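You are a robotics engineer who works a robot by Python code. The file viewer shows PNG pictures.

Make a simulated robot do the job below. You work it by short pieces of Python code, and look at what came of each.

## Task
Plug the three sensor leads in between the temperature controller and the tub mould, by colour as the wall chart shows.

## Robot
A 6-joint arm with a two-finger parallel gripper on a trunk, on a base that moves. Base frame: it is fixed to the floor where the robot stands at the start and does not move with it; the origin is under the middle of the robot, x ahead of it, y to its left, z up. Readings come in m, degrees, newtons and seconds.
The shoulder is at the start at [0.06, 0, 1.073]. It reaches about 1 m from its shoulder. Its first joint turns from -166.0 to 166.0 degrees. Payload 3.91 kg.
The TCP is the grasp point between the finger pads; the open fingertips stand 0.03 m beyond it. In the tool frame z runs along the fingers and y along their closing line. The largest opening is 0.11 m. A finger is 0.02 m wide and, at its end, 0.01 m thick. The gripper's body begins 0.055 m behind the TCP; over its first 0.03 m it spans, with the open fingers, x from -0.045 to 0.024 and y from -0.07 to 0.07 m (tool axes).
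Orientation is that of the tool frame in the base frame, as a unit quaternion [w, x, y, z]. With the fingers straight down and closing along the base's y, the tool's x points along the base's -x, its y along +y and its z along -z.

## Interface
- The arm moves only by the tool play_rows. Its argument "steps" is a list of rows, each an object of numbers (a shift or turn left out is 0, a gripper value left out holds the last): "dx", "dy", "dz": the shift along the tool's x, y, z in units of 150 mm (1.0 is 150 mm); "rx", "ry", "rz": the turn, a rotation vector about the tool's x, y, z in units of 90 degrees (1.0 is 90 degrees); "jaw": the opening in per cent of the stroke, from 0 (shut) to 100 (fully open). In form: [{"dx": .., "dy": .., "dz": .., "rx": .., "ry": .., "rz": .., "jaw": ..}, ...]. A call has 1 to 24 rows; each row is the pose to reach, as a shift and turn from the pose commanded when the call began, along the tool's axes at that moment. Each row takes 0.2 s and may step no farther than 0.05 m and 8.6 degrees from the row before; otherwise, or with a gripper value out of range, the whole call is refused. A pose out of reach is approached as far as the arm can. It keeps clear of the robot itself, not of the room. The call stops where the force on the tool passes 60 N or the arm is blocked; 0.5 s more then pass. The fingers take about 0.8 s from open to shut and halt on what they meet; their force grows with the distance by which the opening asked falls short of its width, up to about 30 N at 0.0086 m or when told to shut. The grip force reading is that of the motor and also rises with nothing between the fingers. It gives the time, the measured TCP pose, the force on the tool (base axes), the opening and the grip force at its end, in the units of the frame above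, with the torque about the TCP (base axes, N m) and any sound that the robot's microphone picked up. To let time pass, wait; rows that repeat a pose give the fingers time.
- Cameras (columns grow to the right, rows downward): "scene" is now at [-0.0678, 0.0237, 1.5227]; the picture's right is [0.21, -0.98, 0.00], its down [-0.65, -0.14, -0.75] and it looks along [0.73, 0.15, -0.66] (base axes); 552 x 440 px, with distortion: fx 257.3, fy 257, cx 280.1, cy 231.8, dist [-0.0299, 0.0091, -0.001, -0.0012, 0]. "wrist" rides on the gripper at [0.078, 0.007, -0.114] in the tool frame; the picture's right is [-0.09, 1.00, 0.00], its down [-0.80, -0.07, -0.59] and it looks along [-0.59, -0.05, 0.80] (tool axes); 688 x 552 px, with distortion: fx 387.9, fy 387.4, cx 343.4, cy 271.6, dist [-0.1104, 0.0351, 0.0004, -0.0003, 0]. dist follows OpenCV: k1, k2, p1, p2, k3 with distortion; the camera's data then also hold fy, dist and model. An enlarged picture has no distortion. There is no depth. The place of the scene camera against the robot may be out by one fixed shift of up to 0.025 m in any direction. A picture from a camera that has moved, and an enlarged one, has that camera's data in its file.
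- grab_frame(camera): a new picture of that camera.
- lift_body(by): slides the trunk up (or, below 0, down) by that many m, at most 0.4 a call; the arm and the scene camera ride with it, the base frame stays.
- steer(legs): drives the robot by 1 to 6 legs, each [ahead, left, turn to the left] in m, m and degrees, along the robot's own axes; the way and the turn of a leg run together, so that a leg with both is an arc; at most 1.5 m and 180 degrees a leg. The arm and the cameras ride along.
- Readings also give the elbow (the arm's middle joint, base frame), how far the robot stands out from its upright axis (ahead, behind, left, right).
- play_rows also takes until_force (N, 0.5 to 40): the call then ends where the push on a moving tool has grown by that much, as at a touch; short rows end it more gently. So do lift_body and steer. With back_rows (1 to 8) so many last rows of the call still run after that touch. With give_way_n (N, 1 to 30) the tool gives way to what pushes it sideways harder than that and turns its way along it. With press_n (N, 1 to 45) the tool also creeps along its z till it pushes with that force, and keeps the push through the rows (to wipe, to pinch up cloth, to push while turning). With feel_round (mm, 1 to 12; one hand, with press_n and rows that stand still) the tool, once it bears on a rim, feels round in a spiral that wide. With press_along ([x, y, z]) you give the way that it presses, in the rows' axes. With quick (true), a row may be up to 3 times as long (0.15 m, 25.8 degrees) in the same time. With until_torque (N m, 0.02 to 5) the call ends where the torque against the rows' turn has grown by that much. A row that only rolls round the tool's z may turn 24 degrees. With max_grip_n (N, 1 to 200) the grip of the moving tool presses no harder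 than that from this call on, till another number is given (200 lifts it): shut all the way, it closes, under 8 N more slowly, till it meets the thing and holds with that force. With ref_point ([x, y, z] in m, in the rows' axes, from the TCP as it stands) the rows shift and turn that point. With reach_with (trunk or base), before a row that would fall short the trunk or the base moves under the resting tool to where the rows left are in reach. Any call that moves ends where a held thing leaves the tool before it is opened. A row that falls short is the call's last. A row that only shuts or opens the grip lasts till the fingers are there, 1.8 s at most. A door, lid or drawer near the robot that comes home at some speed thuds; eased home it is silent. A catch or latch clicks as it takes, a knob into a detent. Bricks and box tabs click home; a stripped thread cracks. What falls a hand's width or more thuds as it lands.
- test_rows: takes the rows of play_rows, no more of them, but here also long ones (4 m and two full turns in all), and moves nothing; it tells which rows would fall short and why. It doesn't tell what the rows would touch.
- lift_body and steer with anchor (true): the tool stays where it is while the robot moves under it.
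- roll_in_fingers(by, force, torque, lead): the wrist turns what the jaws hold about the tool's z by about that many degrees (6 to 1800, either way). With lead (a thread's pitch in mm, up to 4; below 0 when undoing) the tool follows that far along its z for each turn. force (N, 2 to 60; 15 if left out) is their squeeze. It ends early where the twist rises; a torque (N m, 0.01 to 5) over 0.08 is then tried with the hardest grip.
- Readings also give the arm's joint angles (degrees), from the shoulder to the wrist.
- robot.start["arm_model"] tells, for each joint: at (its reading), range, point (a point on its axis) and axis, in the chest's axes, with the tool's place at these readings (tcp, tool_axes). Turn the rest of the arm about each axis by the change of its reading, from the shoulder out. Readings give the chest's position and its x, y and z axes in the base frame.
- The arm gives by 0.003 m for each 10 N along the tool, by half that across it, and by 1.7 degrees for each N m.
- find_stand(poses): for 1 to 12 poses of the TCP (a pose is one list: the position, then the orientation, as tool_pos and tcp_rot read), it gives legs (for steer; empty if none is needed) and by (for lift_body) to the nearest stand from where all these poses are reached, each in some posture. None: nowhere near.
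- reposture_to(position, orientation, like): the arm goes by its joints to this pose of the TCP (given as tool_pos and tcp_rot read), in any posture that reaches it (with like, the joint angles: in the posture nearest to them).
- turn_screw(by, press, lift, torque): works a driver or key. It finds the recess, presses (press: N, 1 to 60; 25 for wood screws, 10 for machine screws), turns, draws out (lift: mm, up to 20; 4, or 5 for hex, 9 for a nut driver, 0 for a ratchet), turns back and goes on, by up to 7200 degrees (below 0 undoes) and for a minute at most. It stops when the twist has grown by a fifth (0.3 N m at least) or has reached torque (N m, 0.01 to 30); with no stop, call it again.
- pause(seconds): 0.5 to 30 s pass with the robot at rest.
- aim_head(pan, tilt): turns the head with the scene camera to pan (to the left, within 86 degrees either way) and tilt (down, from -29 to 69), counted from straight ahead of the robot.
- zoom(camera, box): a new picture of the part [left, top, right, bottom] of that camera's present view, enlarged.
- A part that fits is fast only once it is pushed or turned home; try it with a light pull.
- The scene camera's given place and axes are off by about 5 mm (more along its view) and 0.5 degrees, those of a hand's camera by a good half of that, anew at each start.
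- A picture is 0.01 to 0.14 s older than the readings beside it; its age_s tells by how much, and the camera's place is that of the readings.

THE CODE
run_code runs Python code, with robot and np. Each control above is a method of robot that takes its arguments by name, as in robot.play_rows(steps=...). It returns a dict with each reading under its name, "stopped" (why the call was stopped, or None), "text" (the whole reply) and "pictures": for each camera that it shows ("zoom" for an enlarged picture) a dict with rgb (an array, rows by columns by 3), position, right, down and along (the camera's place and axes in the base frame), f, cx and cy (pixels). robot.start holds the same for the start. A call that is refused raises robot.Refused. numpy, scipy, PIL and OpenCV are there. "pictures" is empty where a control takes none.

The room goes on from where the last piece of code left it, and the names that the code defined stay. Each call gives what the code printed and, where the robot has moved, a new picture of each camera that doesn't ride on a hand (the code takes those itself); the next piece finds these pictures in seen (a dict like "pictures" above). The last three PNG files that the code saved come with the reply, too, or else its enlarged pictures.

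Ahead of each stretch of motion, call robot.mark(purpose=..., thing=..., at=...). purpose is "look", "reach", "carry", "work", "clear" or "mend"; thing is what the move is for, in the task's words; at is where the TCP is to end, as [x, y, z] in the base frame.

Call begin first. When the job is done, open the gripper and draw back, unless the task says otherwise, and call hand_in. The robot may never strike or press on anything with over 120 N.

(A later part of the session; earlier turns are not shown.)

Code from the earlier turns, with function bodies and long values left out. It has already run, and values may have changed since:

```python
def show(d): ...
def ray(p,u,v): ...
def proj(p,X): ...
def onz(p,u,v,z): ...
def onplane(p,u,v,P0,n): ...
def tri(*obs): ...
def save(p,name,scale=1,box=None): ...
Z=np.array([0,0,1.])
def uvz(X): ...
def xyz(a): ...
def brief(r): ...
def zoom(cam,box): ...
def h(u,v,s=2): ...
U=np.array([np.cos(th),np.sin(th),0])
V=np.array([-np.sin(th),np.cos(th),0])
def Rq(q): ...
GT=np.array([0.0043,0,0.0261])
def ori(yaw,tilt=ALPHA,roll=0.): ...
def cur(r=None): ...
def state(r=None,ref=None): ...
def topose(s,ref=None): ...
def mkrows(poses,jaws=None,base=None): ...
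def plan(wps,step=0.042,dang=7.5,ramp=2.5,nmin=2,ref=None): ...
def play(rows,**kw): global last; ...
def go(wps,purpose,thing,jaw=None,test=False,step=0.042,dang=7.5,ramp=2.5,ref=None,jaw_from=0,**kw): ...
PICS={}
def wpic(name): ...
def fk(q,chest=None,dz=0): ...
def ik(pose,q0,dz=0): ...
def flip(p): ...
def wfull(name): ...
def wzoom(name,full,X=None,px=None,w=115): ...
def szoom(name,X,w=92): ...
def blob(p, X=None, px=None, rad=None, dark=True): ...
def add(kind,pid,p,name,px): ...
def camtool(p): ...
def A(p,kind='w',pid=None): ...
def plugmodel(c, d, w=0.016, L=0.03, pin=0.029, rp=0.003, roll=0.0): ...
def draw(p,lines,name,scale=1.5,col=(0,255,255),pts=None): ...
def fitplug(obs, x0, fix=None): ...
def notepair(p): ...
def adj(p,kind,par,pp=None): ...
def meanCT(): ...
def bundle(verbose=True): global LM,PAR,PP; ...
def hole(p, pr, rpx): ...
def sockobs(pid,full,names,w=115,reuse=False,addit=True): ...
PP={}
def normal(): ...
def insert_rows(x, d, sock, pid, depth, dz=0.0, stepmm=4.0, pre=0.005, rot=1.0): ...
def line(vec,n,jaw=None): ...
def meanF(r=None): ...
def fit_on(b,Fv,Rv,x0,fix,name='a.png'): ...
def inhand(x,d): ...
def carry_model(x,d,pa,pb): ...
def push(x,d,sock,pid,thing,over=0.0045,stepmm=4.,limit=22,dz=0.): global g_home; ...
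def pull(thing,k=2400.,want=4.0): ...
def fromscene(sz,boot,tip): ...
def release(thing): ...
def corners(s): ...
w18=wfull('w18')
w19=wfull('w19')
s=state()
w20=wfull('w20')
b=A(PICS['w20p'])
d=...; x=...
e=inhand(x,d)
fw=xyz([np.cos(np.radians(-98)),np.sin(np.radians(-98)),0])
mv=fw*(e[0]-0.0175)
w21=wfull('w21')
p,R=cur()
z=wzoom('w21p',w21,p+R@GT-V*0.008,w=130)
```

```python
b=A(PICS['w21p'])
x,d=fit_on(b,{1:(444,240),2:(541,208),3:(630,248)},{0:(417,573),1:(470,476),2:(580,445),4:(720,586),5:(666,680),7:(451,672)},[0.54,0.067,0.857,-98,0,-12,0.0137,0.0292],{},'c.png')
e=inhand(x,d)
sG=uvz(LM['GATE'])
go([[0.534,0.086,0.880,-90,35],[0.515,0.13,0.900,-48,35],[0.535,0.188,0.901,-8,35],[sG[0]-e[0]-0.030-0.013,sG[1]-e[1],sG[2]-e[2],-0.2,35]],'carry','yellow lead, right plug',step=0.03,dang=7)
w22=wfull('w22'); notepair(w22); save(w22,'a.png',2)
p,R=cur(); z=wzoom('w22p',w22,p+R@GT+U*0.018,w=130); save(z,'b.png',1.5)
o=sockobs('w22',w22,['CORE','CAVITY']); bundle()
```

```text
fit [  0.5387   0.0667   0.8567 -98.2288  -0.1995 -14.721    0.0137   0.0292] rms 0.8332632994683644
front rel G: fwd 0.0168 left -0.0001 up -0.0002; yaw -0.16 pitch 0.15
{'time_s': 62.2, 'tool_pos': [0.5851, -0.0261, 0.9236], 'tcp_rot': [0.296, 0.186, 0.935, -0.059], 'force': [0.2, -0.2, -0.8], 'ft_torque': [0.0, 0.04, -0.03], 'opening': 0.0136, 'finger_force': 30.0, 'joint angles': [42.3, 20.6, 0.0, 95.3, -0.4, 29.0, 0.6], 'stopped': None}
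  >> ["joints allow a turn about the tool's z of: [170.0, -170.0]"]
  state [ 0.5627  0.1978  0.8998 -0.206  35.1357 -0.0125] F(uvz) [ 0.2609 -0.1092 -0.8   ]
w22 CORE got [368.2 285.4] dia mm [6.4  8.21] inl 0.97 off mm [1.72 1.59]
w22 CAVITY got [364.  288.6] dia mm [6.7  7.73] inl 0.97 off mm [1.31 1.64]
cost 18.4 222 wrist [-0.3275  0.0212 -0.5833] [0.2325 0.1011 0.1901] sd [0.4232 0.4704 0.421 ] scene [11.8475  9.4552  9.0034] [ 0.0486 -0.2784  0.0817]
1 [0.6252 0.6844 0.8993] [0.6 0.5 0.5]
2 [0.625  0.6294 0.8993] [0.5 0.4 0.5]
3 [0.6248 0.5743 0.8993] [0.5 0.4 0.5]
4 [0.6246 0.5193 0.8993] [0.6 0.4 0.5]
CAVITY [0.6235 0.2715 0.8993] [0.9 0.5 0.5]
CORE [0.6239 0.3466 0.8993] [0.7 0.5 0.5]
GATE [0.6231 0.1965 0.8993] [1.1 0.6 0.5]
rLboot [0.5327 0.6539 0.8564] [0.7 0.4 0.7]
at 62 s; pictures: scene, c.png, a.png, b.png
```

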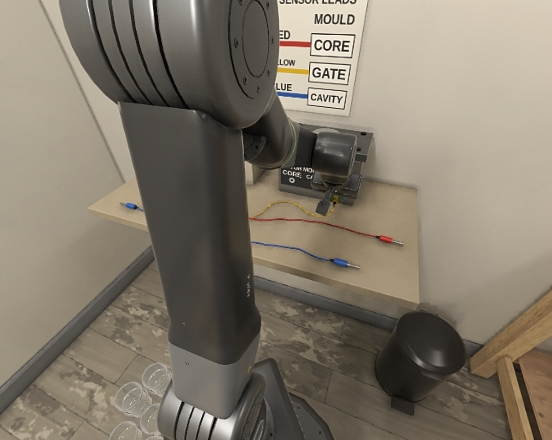

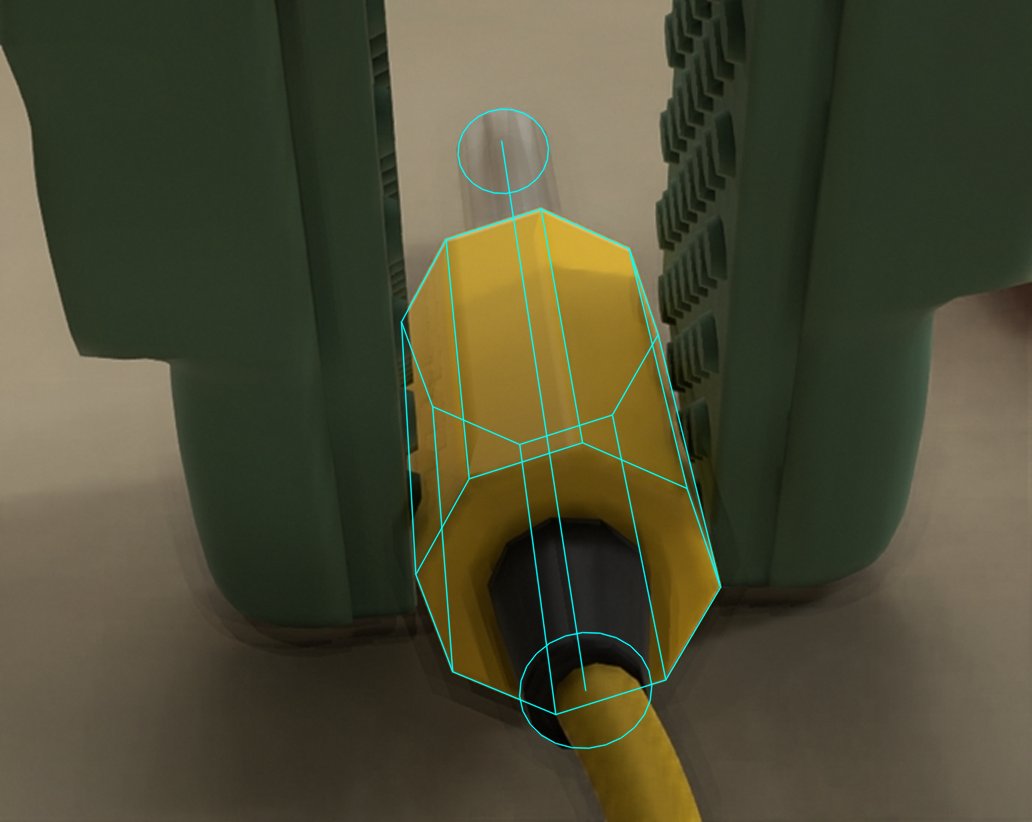

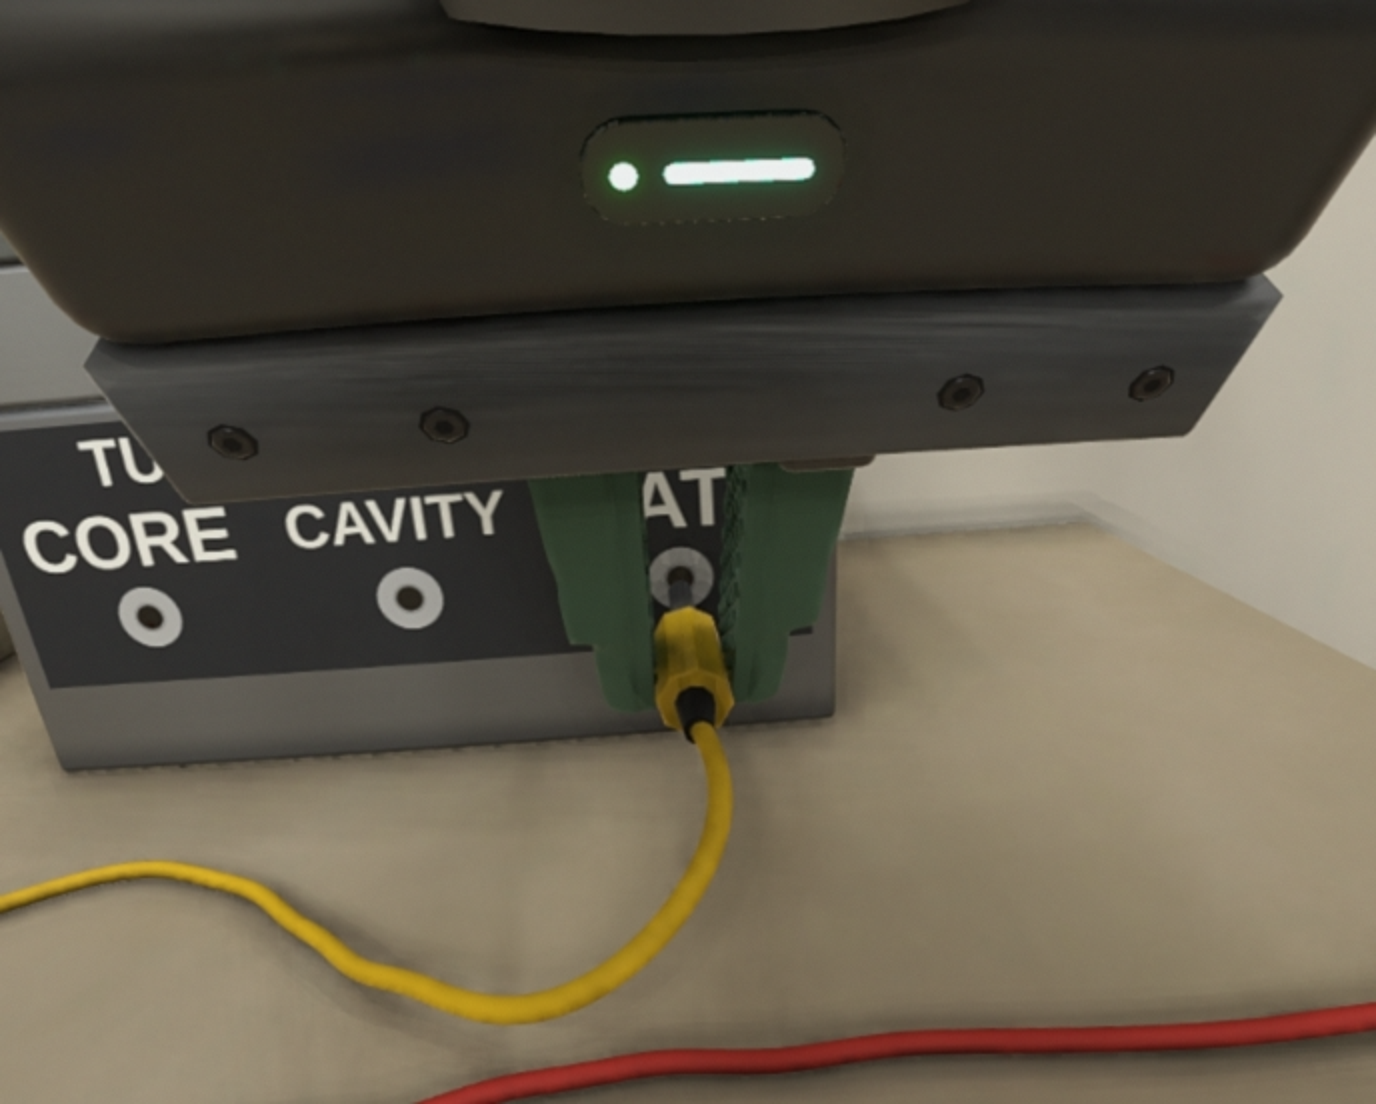

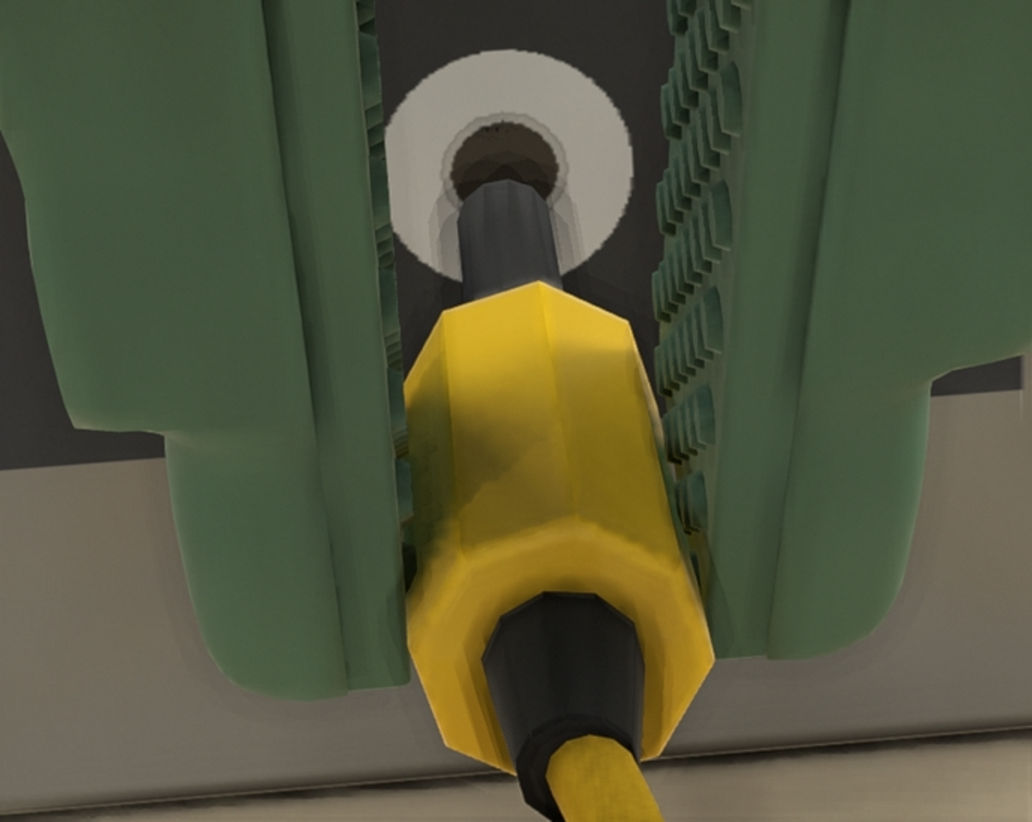

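```python
b2=A(PICS['w22p'],'w','w22'); xc,dc=carry_model(x,d,b,b2); print('carried',xc,uvz(xyz(xc[:3])+dc*0.03-LM['GATE']),(proj(b2,LM['GATE'])+.5)*1.5-.5)
x2,d2=fit_on(b2,{1:(443,312),2:(539,281),3:(628,321)},{0:(409,643),1:(462,551),2:(573,518),3:(680,563),4:(714,659),5:(660,755),7:(445,746)},xc,{},'c.png')
print('fresh',uvz(xyz(x2[:3])+d2*0.03-LM['GATE']))
if np.linalg.norm(x2[:3]-xc[:3])<0.002 and np.linalg.norm((proj(b2,LM['GATE'])[0]+.5)*1.5-.5-[505,172])<8:
    xm=(x2+xc)/2; dm=(d2+dc)/2
    ok=push(xm,dm,'GATE','w22','yellow lead into mould socket GATE')
    if ok: ok=pull('yellow lead in mould socket GATE')
    print(ok)
    w23=wfull('w23'); notepair(w23); p,R=cur(); z=wzoom('w23p',w23,p+R@GT+U*0.012,w=130); save(z,'a.png',1.5)
    sz=szoom('s23',xyz([0.44,0.10,0.856]),w=110); save(sz,'b.png',2)
```

```text
carried [  0.5803   0.1979   0.9008  -0.2641   0.4899 -14.721    0.0137   0.0292] [-0.0128  0.0012  0.0018] [[504.9051 170.6372]]
fit [  0.5804   0.1977   0.9007  -0.8217   0.4592 -14.5425   0.0137   0.0292] rms 0.8804018895213312
fresh [-0.0127  0.0008  0.0017]
gap 0.012714209053541623 lateral [-0.     -0.0009 -0.0017] turn [0.002  0.4745 0.2954]
{'time_s': 65.2, 'tool_pos': [0.6256, -0.0442, 0.924], 'tcp_rot': [0.287, 0.184, 0.938, -0.057], 'force': [-9.9, 5.4, 0.6], 'ft_torque': [0.11, 0.11, 0.08], 'opening': 0.0135, 'finger_force': 30.4, 'joint angles': [42.6, 26.0, 0.0, 87.5, 0.1, 32.4, -0.3], 'stopped': None}
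  >> ["joints allow a turn about the tool's z of: [170.0, -170.0]", 'heard: snap']
  state [ 0.6066  0.1965  0.9     0.0802 34.0399 -0.0755] F(uvz) [-11.2086   1.2395   0.6   ]
advance 0.0439 of 0.0427
{'time_s': 66.1, 'tool_pos': [0.6247, -0.0437, 0.9242], 'tcp_rot': [0.294, 0.184, 0.936, -0.059], 'force': [3.2, -0.5, 1.8], 'ft_torque': [-0.03, -0.11, 0.01], 'opening': 0.0135, 'finger_force': 30.0, 'joint angles': [42.5, 25.6, 0.0, 88.4, -0.1, 31.0, 0.0], 'stopped': None}
  >> ['mean force: [3.02, -0.33, 0.86]', "joints allow a turn about the tool's z of: [170.0, -170.0]"]
  state [ 0.606   0.1966  0.9003  0.0164 34.9007 -0.1293] F(uvz) [3.1504 0.7517 1.8   ]
pull [2.9194 0.8406 0.86  ] moved -0.0006625922318393984
True
at 66 s; pictures: scene, c.png, a.png, b.png
```

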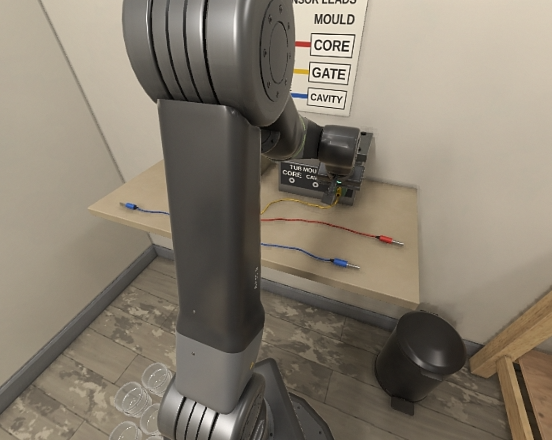

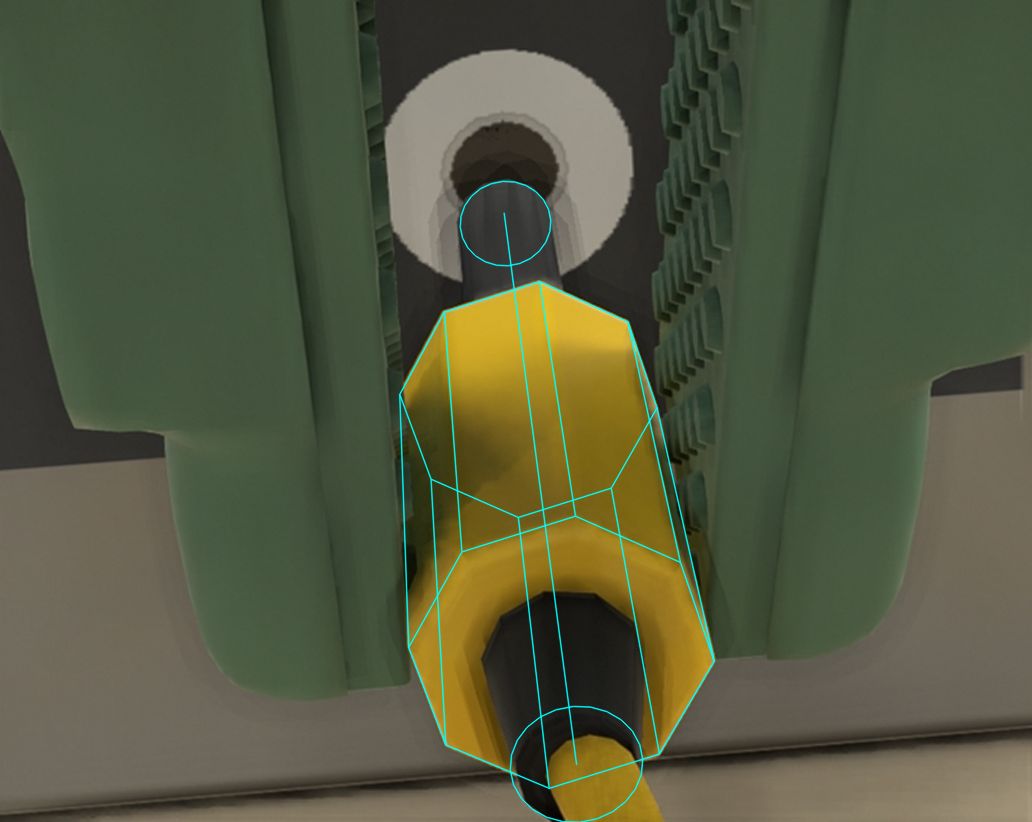

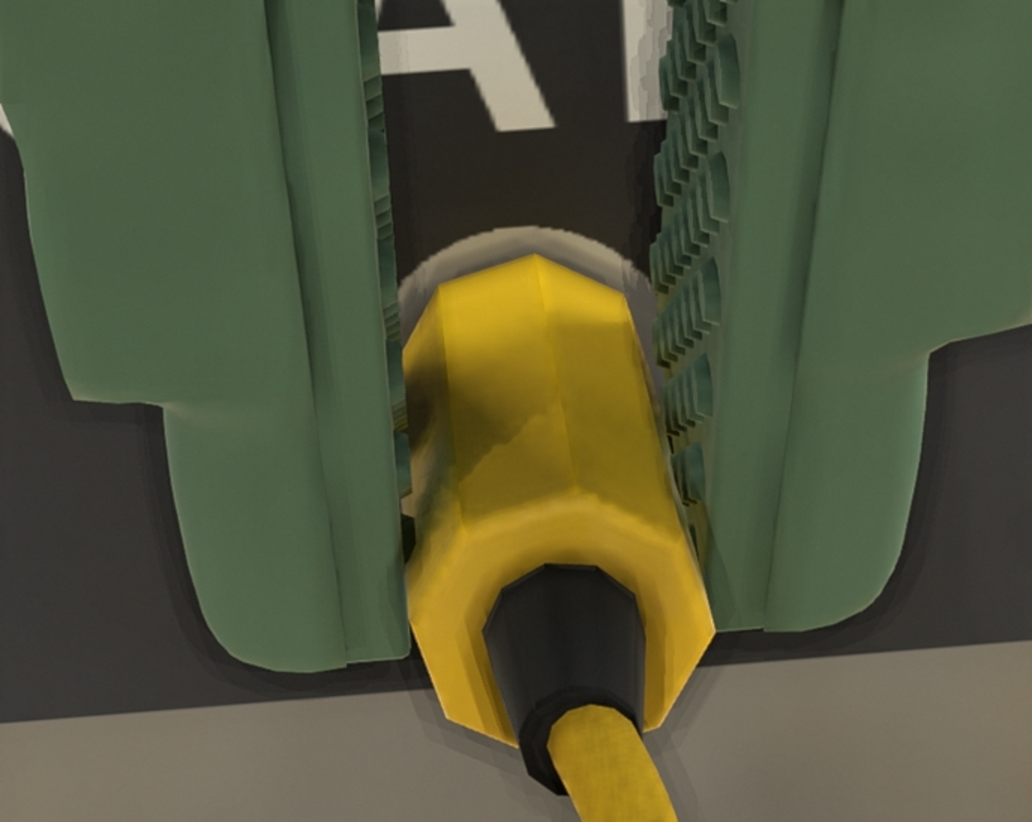

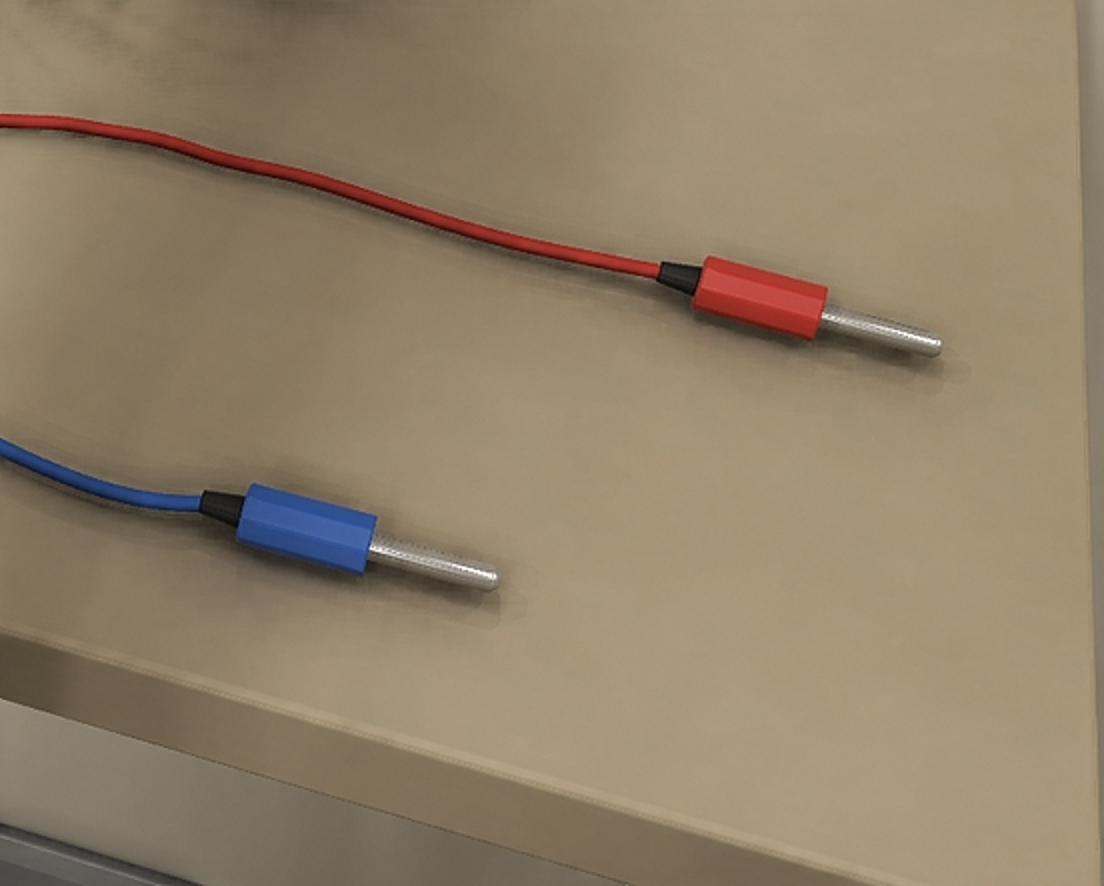

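```python
f,yaw=fromscene(sz,(660,271),(942,348)); fb=fromscene(sz,(201,503),(499,579))
def gpt(f,yaw,back=0.018): return f[0]-back*np.cos(np.radians(yaw)),f[1]-back*np.sin(np.radians(yaw))
release('yellow lead, right plug')
g=gpt(f,yaw)
go([[0.545,0.16,0.94,-25,35],[0.507,0.075,0.918,-78,35],[g[0],g[1],0.884,yaw,35]],'reach','red lead, right plug',jaw=29,step=0.035,dang=7.5)
w24=wfull('w24'); notepair(w24); save(w24,'a.png',2)
z=wzoom('w24p',w24,xyz(f),w=130); save(z,'b.png',1.5)
```

```text
front (array([0.4988, 0.0339, 0.8565]), np.float64(-93.83967675627224)) len 0.06930993460472955
front (array([0.3808, 0.1281, 0.8565]), np.float64(-89.20146485868314)) len 0.06941394251033363
{'time_s': 68.4, 'tool_pos': [0.6037, -0.0359, 0.9492], 'tcp_rot': [0.294, 0.184, 0.936, -0.058], 'force': [0.5, 0.1, 0.3], 'ft_torque': [0.04, 0.02, -0.02], 'opening': 0.0325, 'finger_force': 0.0, 'joint angles': [42.6, 21.3, 0.0, 89.5, 0.1, 34.4, -0.3], 'stopped': None}
  >> ["joints allow a turn about the tool's z of: [170.0, -170.0]"]
  state [ 0.5836  0.1959  0.9253  0.0502 34.8796 -0.022 ] F(uvz) [0.4247 0.2822 0.3   ]
{'time_s': 71.8, 'tool_pos': [0.4883, -0.1325, 0.9091], 'tcp_rot': [0.155, 0.81, 0.504, -0.256], 'force': [0.8, 0.9, -0.1], 'ft_torque': [0.01, 0.0, -0.01], 'opening': 0.0325, 'finger_force': 0.0, 'joint angles': [46.1, 31.4, 0.0, 89.0, -39.0, 66.0, 108.7], 'stopped': None}
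  >> ["joints allow a turn about the tool's z of: [60.0, -280.0]"]
  state [  0.5011   0.0514   0.8852 -94.0433  34.831   -0.3982] F(uvz) [ 0.3987  1.1363 -0.1   ]
at 72 s; pictures: scene, a.png, b.png
```

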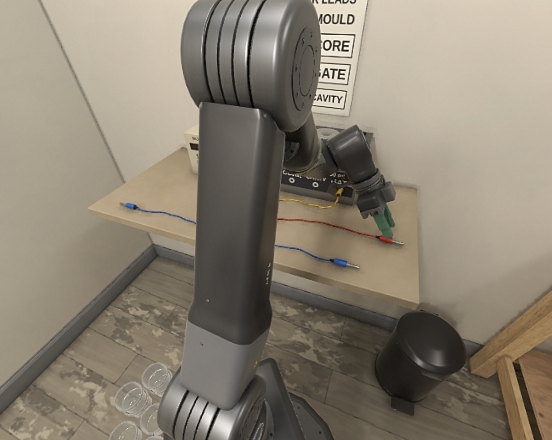

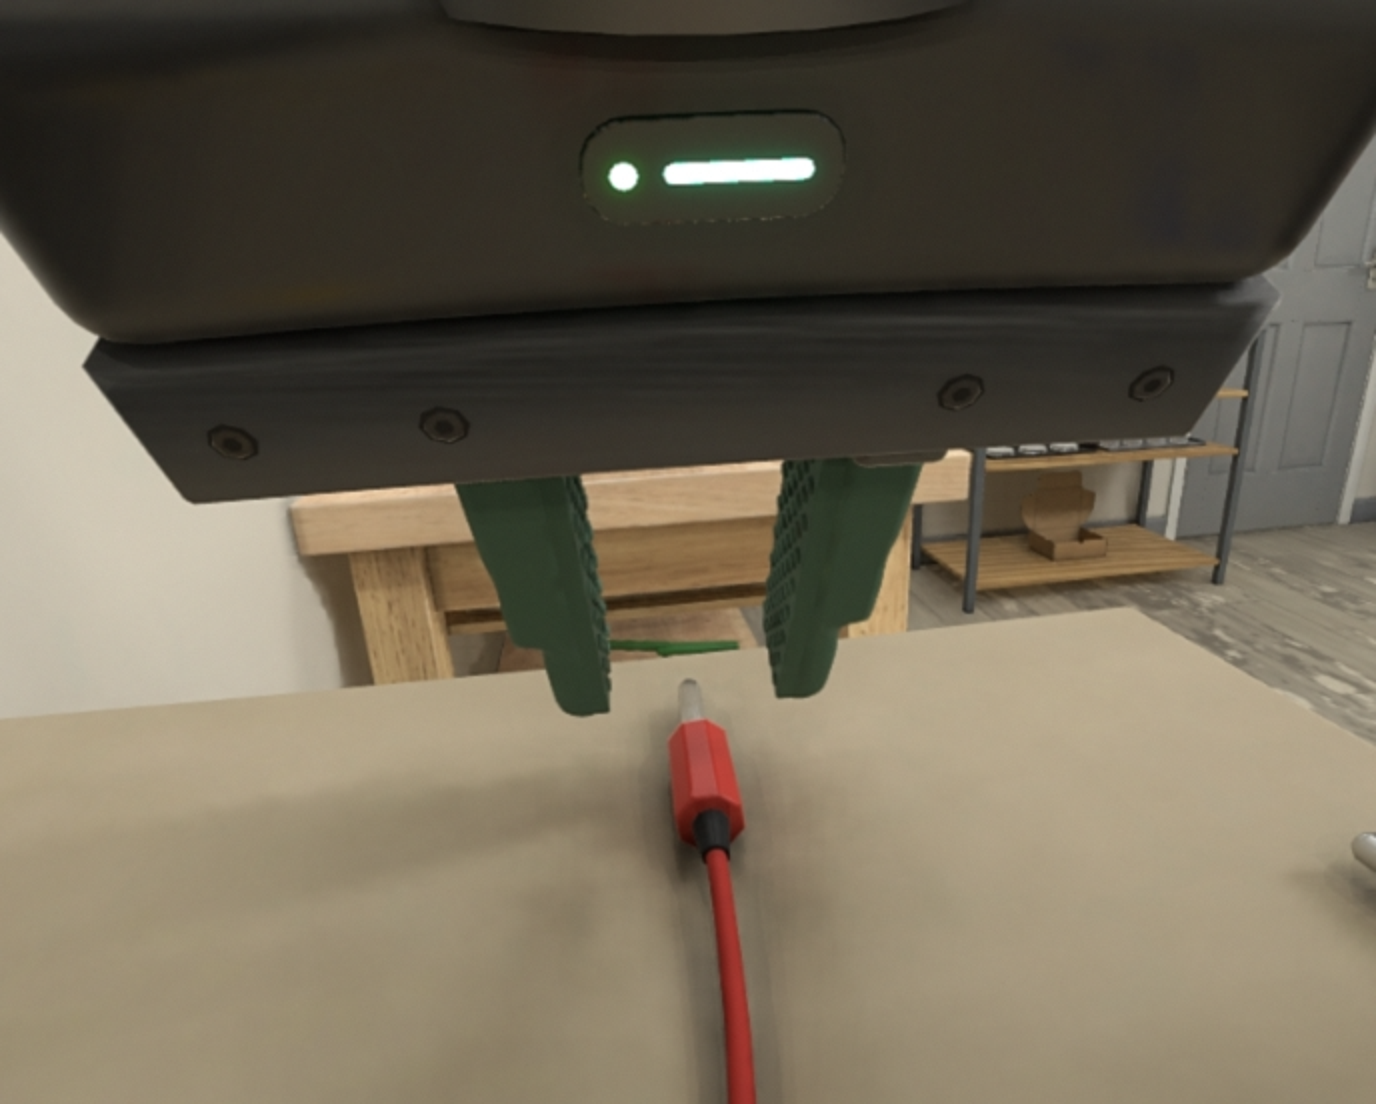

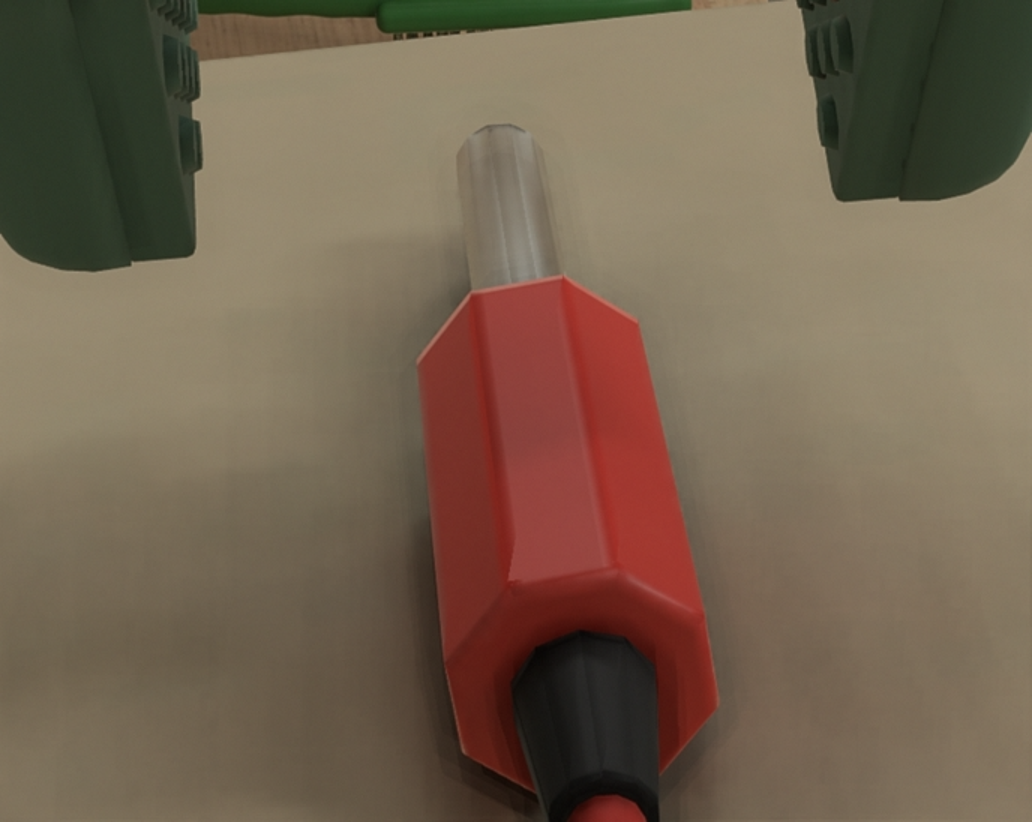

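```python
b=A(PICS['w24p'])
x,d=fit_on(b,{0:(418,362),1:(471,293),2:(565,275),3:(638,322)},{0:(446,665),1:(511,583),2:(616,566),3:(703,614),4:(718,705),7:(463,753)},[f[0],f[1],0.856,yaw,0,-5,0.0137,0.0292],{4:(0,0.2)},'c.png')
def grasp(x,thing,back=0.0175):
    assert abs(x[2]-0.8565)<0.0025
    g=gpt(x[:3],x[3],back)
    S=plan([[g[0],g[1],0.871,x[3],35],[g[0],g[1],x[2]+0.0005,x[3],35]],step=0.010,ramp=1.5)
    poses=[topose(s) for s in S]; jaws=[None]*(len(S)-2)+[26,24]
    robot.mark(purpose='reach',thing=thing,at=[float(v) for v in poses[-1][0]])
    play(mkrows(poses+poses[-1:]*2,jaws+[24,0]))
grasp(x,'red lead, right plug')
w25=wfull('w25'); notepair(w25); p,R=cur(); z=wzoom('w25p',w25,p+R@GT-V*0.008,w=130); save(z,'a.png',1.5)
```

```text
fit [  0.4976   0.0335   0.8566 -93.77    -0.027   -6.5907   0.0137   0.0292] rms 0.7047211873774368
{'time_s': 73.8, 'tool_pos': [0.4836, -0.1323, 0.8816], 'tcp_rot': [0.159, 0.808, 0.506, -0.256], 'force': [0.4, 0.3, 0.1], 'ft_torque': [0.01, 0.01, 0.02], 'opening': 0.0135, 'finger_force': 30.3, 'joint angles': [46.3, 33.1, 0.0, 91.9, -40.8, 61.9, 111.9], 'stopped': None}
  >> ['mean force: [-0.07, 0.41, -0.28]', "joints allow a turn about the tool's z of: [60.0, -280.0]"]
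  state [  0.4969   0.0496   0.8578 -93.6259  35.0834  -0.122 ] F(uvz) [0.2562 0.4293 0.1   ]
at 74 s; pictures: scene, c.png, a.png
```

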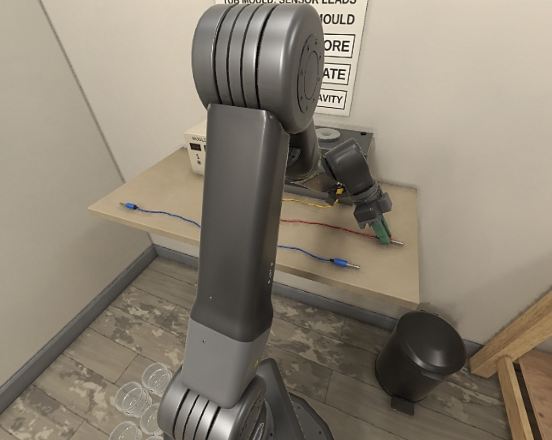

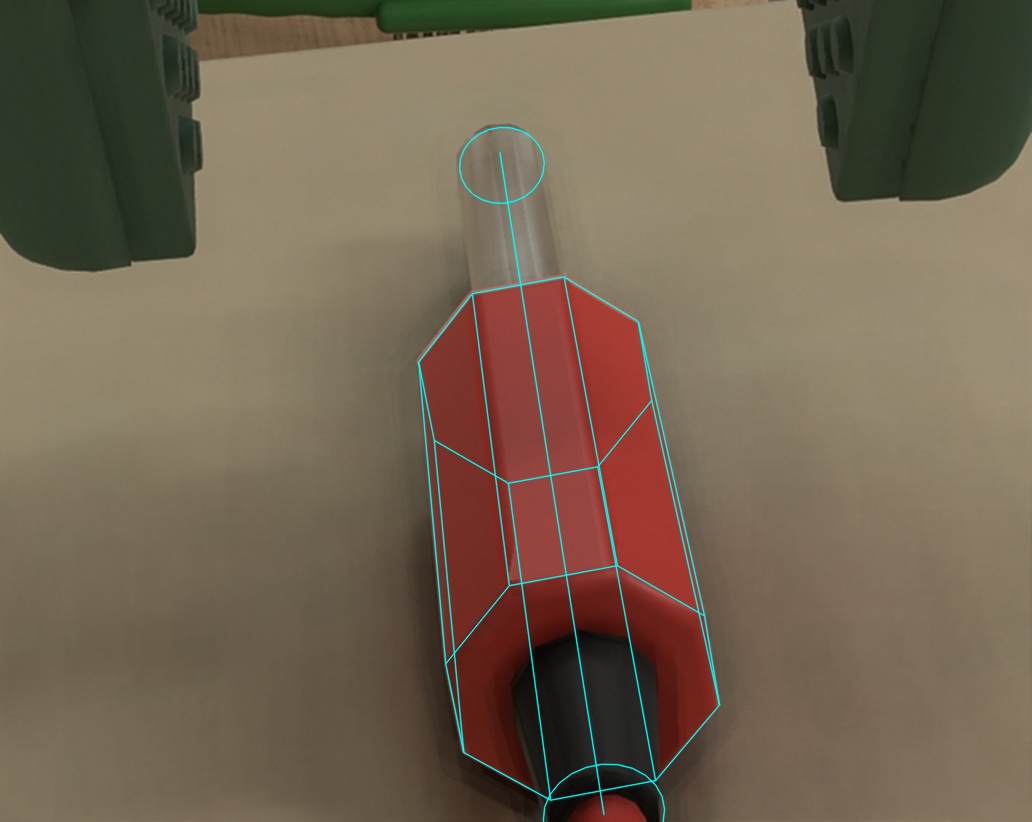

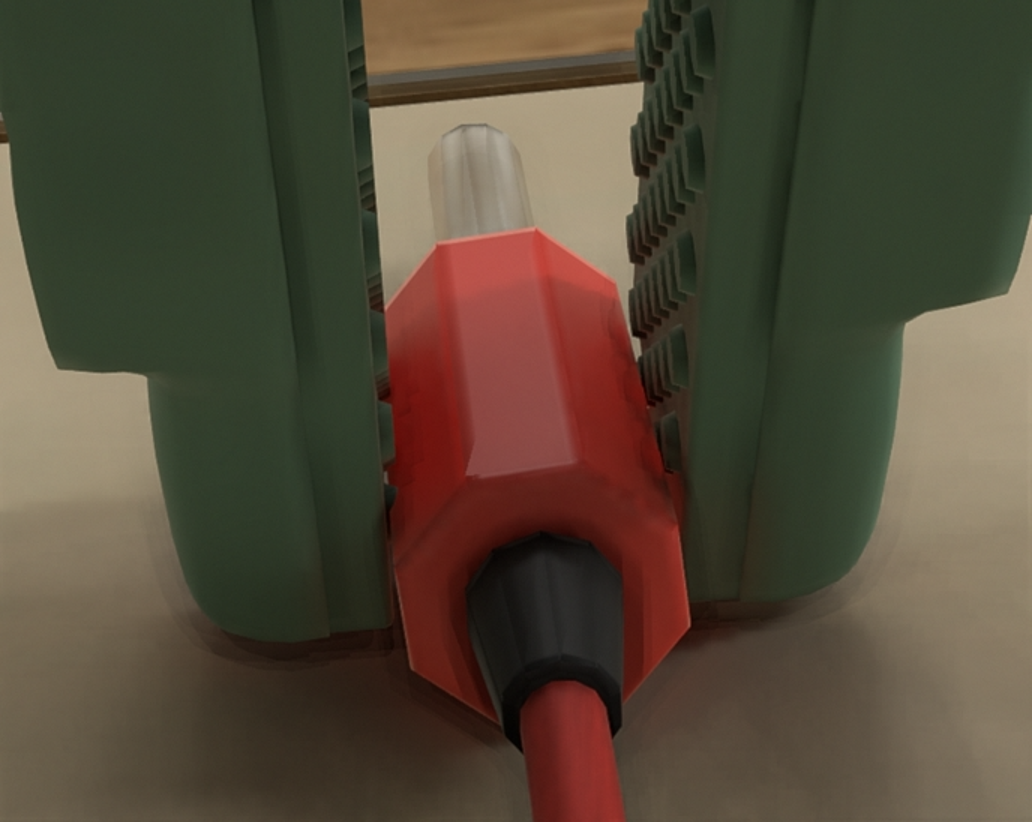

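```python
b=A(PICS['w25p'])
x,d=fit_on(b,{1:(438,243),2:(536,228),3:(615,284)},{0:(396,566),1:(467,477),2:(578,462),3:(675,524),4:(690,625),7:(412,668)},[0.497,0.033,0.857,-94,0,-5,0.0137,0.0292],{},'c.png')
e=inhand(x,d); assert e[0]>0.015
sC=uvz(LM['CORE'])
go([[0.499,0.060,0.888,-86,35],[0.505,0.15,0.925,-48,35],[0.515,0.27,0.925,-14,35],[0.535,0.337,0.908,-2,35],[sC[0]-e[0]-0.030-0.013,sC[1]-e[1],sC[2]-e[2],-0.2,35]],'carry','red lead, right plug',step=0.03,dang=7)
w26=wfull('w26'); notepair(w26); save(w26,'a.png',2)
p,R=cur(); z=wzoom('w26p',w26,p+R@GT+U*0.018,w=130)
o=sockobs('w26',w26,['CAVITY']); bundle(False)
b2=A(z,'w','w26'); xc,dc=carry_model(x,d,b,b2); print('carried',xc,uvz(xyz(xc[:3])+dc*0.03-LM['CORE']),(proj(b2,LM['CORE'])+.5)*1.5-.5)
draw(b2,plugmodel(xyz(xc[:3]),dc,x[6],x[7],pin=0.03,roll=x[5]),'b.png',pts=[LM['CORE']])
```

```text
fit [  0.4965   0.034    0.8573 -93.815    0.2805  -4.5789   0.0137   0.0292] rms 0.9522121303949639
front rel G: fwd 0.0156 left 0.0007 up -0.0005; yaw -0.19 pitch 0.20
{'time_s': 78.1, 'tool_pos': [0.6441, 0.1122, 0.9219], 'tcp_rot': [0.296, 0.184, 0.935, -0.06], 'force': [0.1, 0.9, -0.3], 'ft_torque': [-0.02, 0.0, 0.02], 'opening': 0.0135, 'finger_force': 29.2, 'joint angles': [22.5, 22.1, 0.0, 98.4, -24.8, 28.3, 38.6], 'stopped': None}
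  >> ["joints allow a turn about the tool's z of: [130.0, -210.0]"]
  state [ 0.5649  0.3481  0.8981 -0.0256 35.1703 -0.1876] F(uvz) [-0.249   0.8706 -0.3   ]
w26 CAVITY got [347.  272.2] dia mm [6.64 7.63] inl 0.94 off mm [ 0.94 -0.1 ]
cost 18.9 230 wrist [-0.2579  0.1088 -0.666 ] [0.2334 0.0991 0.1976] sd [0.4222 0.4694 0.4163] scene [11.7281  9.5859  8.673 ] [ 0.0544 -0.2685  0.0976]
carried [ 0.5843  0.3472  0.8976 -0.01    0.4104 -4.5789  0.0137  0.0292] [-0.0095  0.0007 -0.0016] [[515.8184 133.5358]]
at 78 s; pictures: scene, c.png, a.png, b.png
```

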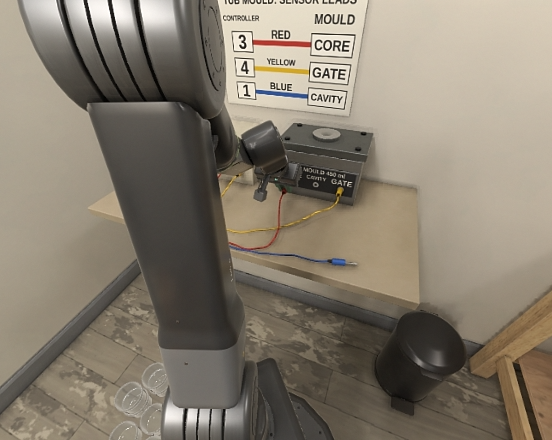

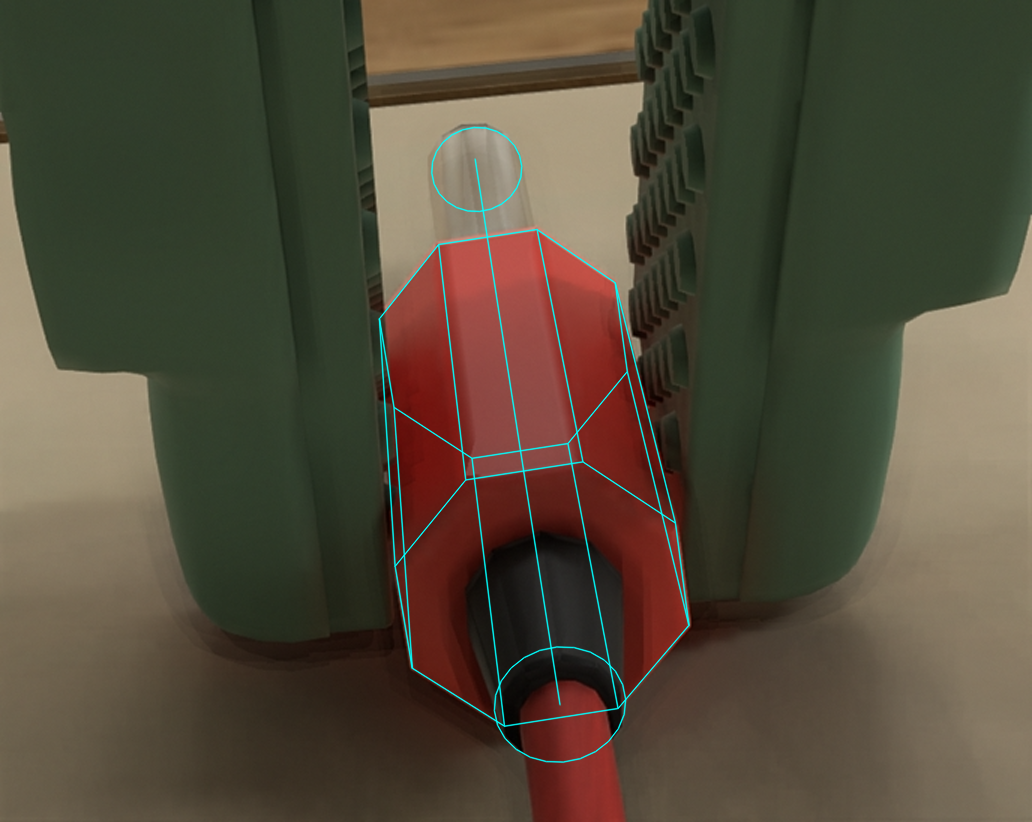

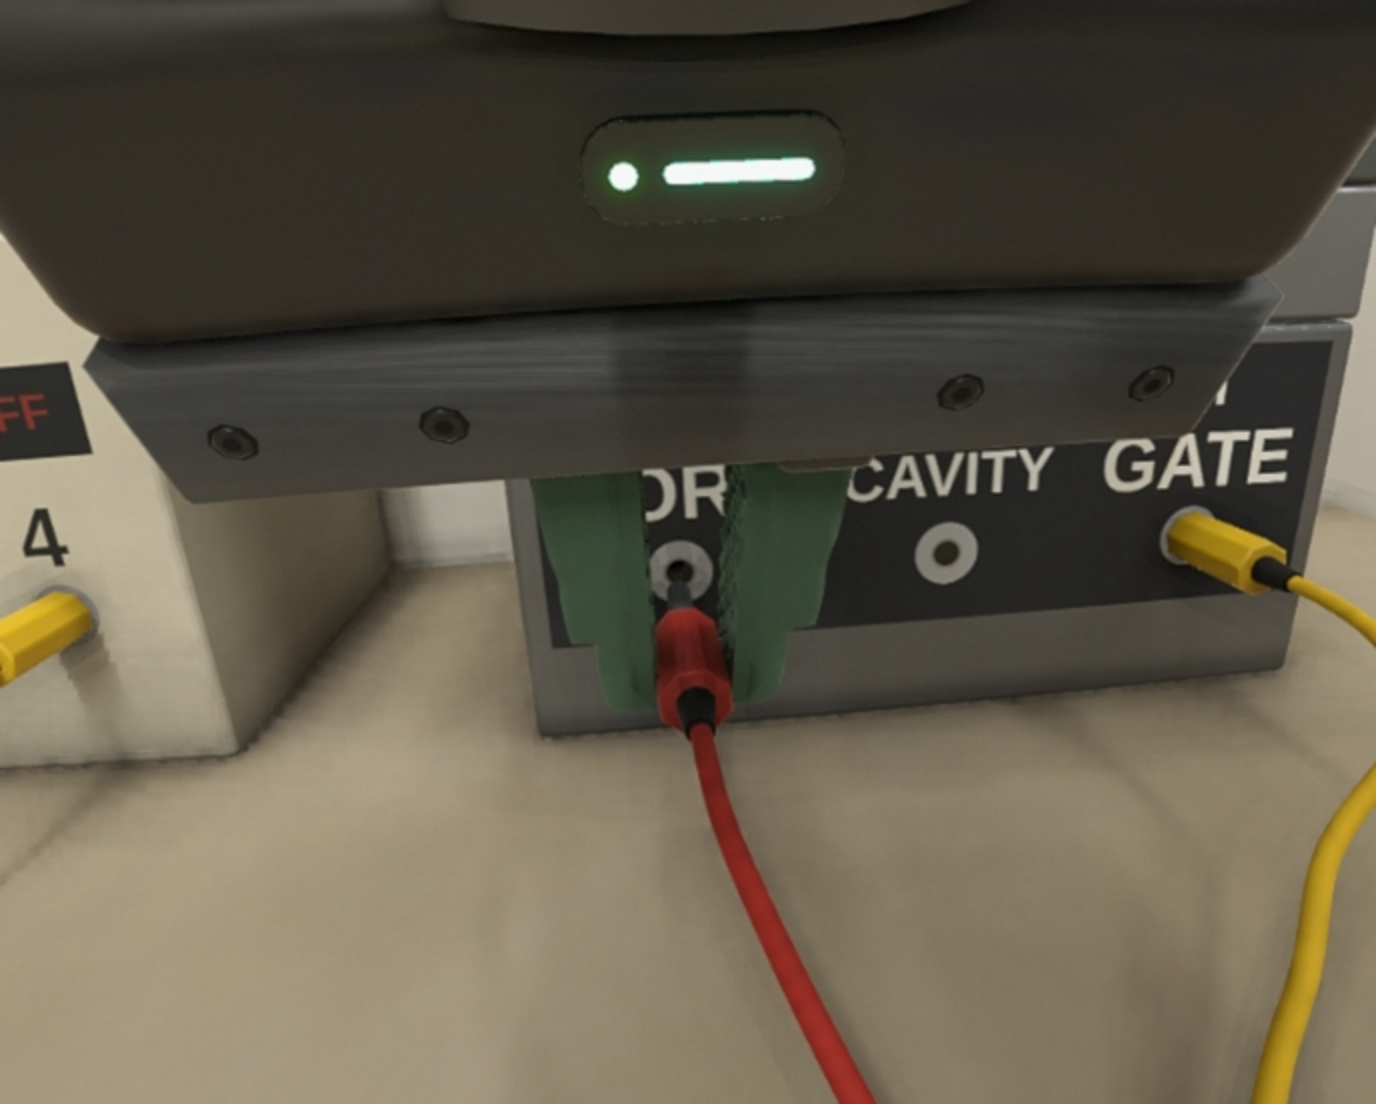

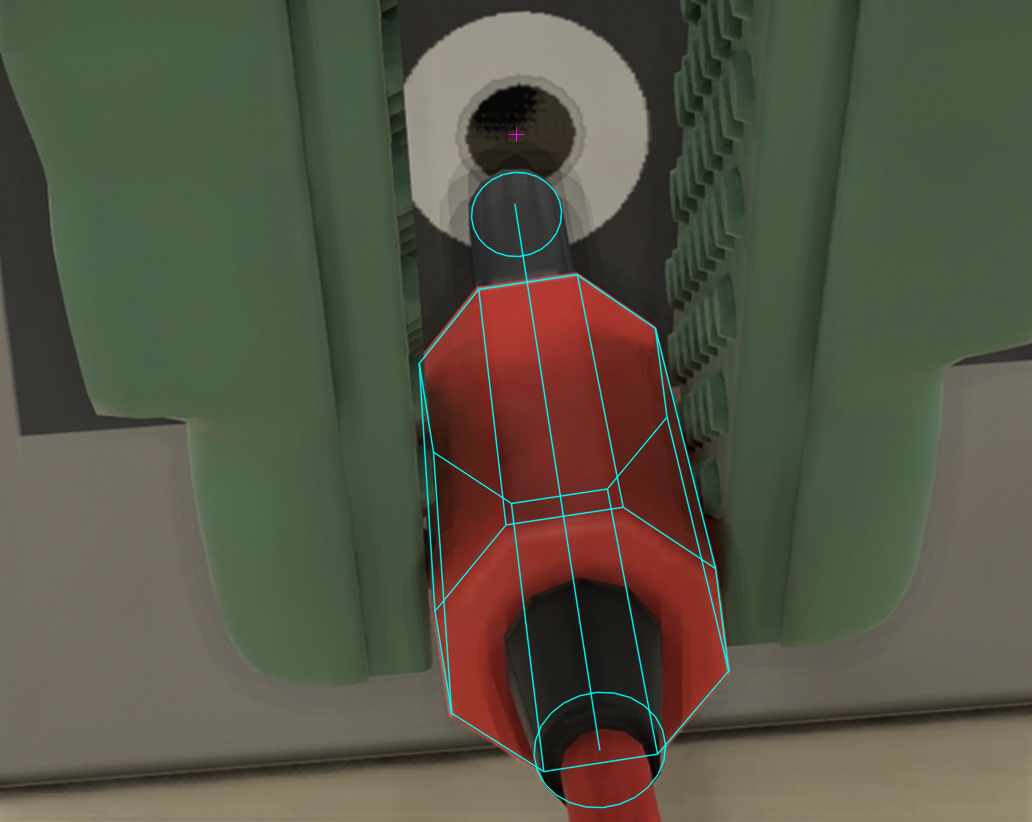

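```python
add('w','w26',PICS['w26p'],'CORE',h(521.5,133,1.5)); bundle(False); print(PP['w26'][:3]*1000,np.degrees(PP['w26'][3:]))
b2=A(PICS['w26p'],'w','w26'); xc,dc=carry_model(x,d,b,b2); print('carried',xc,uvz(xyz(xc[:3])+dc*0.03-LM['CORE']),(proj(b2,LM['CORE'])+.5)*1.5-.5)
ok=push(xc,dc,'CORE','w26','red lead into mould socket CORE',over=0.005)
if ok: ok=pull('red lead in mould socket CORE')
print(ok)
w27=wfull('w27'); notepair(w27); p,R=cur(); z=wzoom('w27p',w27,p+R@GT+U*0.012,w=130); save(z,'a.png',1.5)
sz=szoom('s27',xyz([0.39,0.17,0.856]),w=110); save(sz,'b.png',2)
s2_=szoom('s27b',xyz([0.46,0.3,0.856]),w=220); save(s2_,'c.png',2)
```

```text
cost 19.6 232 wrist [-0.2659  0.1059 -0.7169] [0.2298 0.1061 0.1813] sd [0.4222 0.4693 0.414 ] scene [12.6703  9.2091  8.6234] [ 0.0373 -0.3164  0.0652]
[0.0638 0.8434 0.0807] [ 0.0083 -0.003   0.0489]
carried [ 0.5838  0.3475  0.8978 -0.0171  0.4192 -4.5789  0.0137  0.0292] [-0.0102  0.0011 -0.0013] [[521.16   133.0367]]
gap 0.010227691728744189 lateral [-0.     -0.0011  0.0013] turn [ 0.0016  0.4192 -0.1994]
{'time_s': 81.2, 'tool_pos': [0.6833, 0.0957, 0.9234], 'tcp_rot': [0.288, 0.188, 0.937, -0.058], 'force': [-12.7, 5.1, -2.6], 'ft_torque': [0.06, 0.24, 0.01], 'opening': 0.0135, 'finger_force': 30.1, 'joint angles': [24.2, 26.8, 0.0, 90.0, -20.1, 32.1, 32.9], 'stopped': None}
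  >> ["joints allow a turn about the tool's z of: [140.0, -200.0]", 'heard: snap']
  state [ 0.607   0.3477  0.8994 -0.3975 34.1757 -0.0232] F(uvz) [-13.6854  -0.1005  -2.6   ]
advance 0.0421 of 0.0402
{'time_s': 82.0, 'tool_pos': [0.683, 0.0958, 0.9229], 'tcp_rot': [0.293, 0.187, 0.936, -0.059], 'force': [2.0, -1.8, -0.9], 'ft_torque': [0.0, -0.01, 0.0], 'opening': 0.0135, 'finger_force': 30.4, 'joint angles': [24.1, 26.4, 0.0, 91.0, -21.2, 30.9, 34.0], 'stopped': None}
  >> ['mean force: [1.38, -0.79, -0.96]', "joints allow a turn about the tool's z of: [140.0, -200.0]"]
  state [ 0.6069  0.3477  0.899  -0.3119 34.7737 -0.0496] F(uvz) [ 2.5334 -0.9065 -0.9   ]
pull [ 1.5766 -0.2073 -0.96  ] moved -6.548718766652417e-05
True
at 82 s; pictures: scene, a.png, b.png, c.png
```

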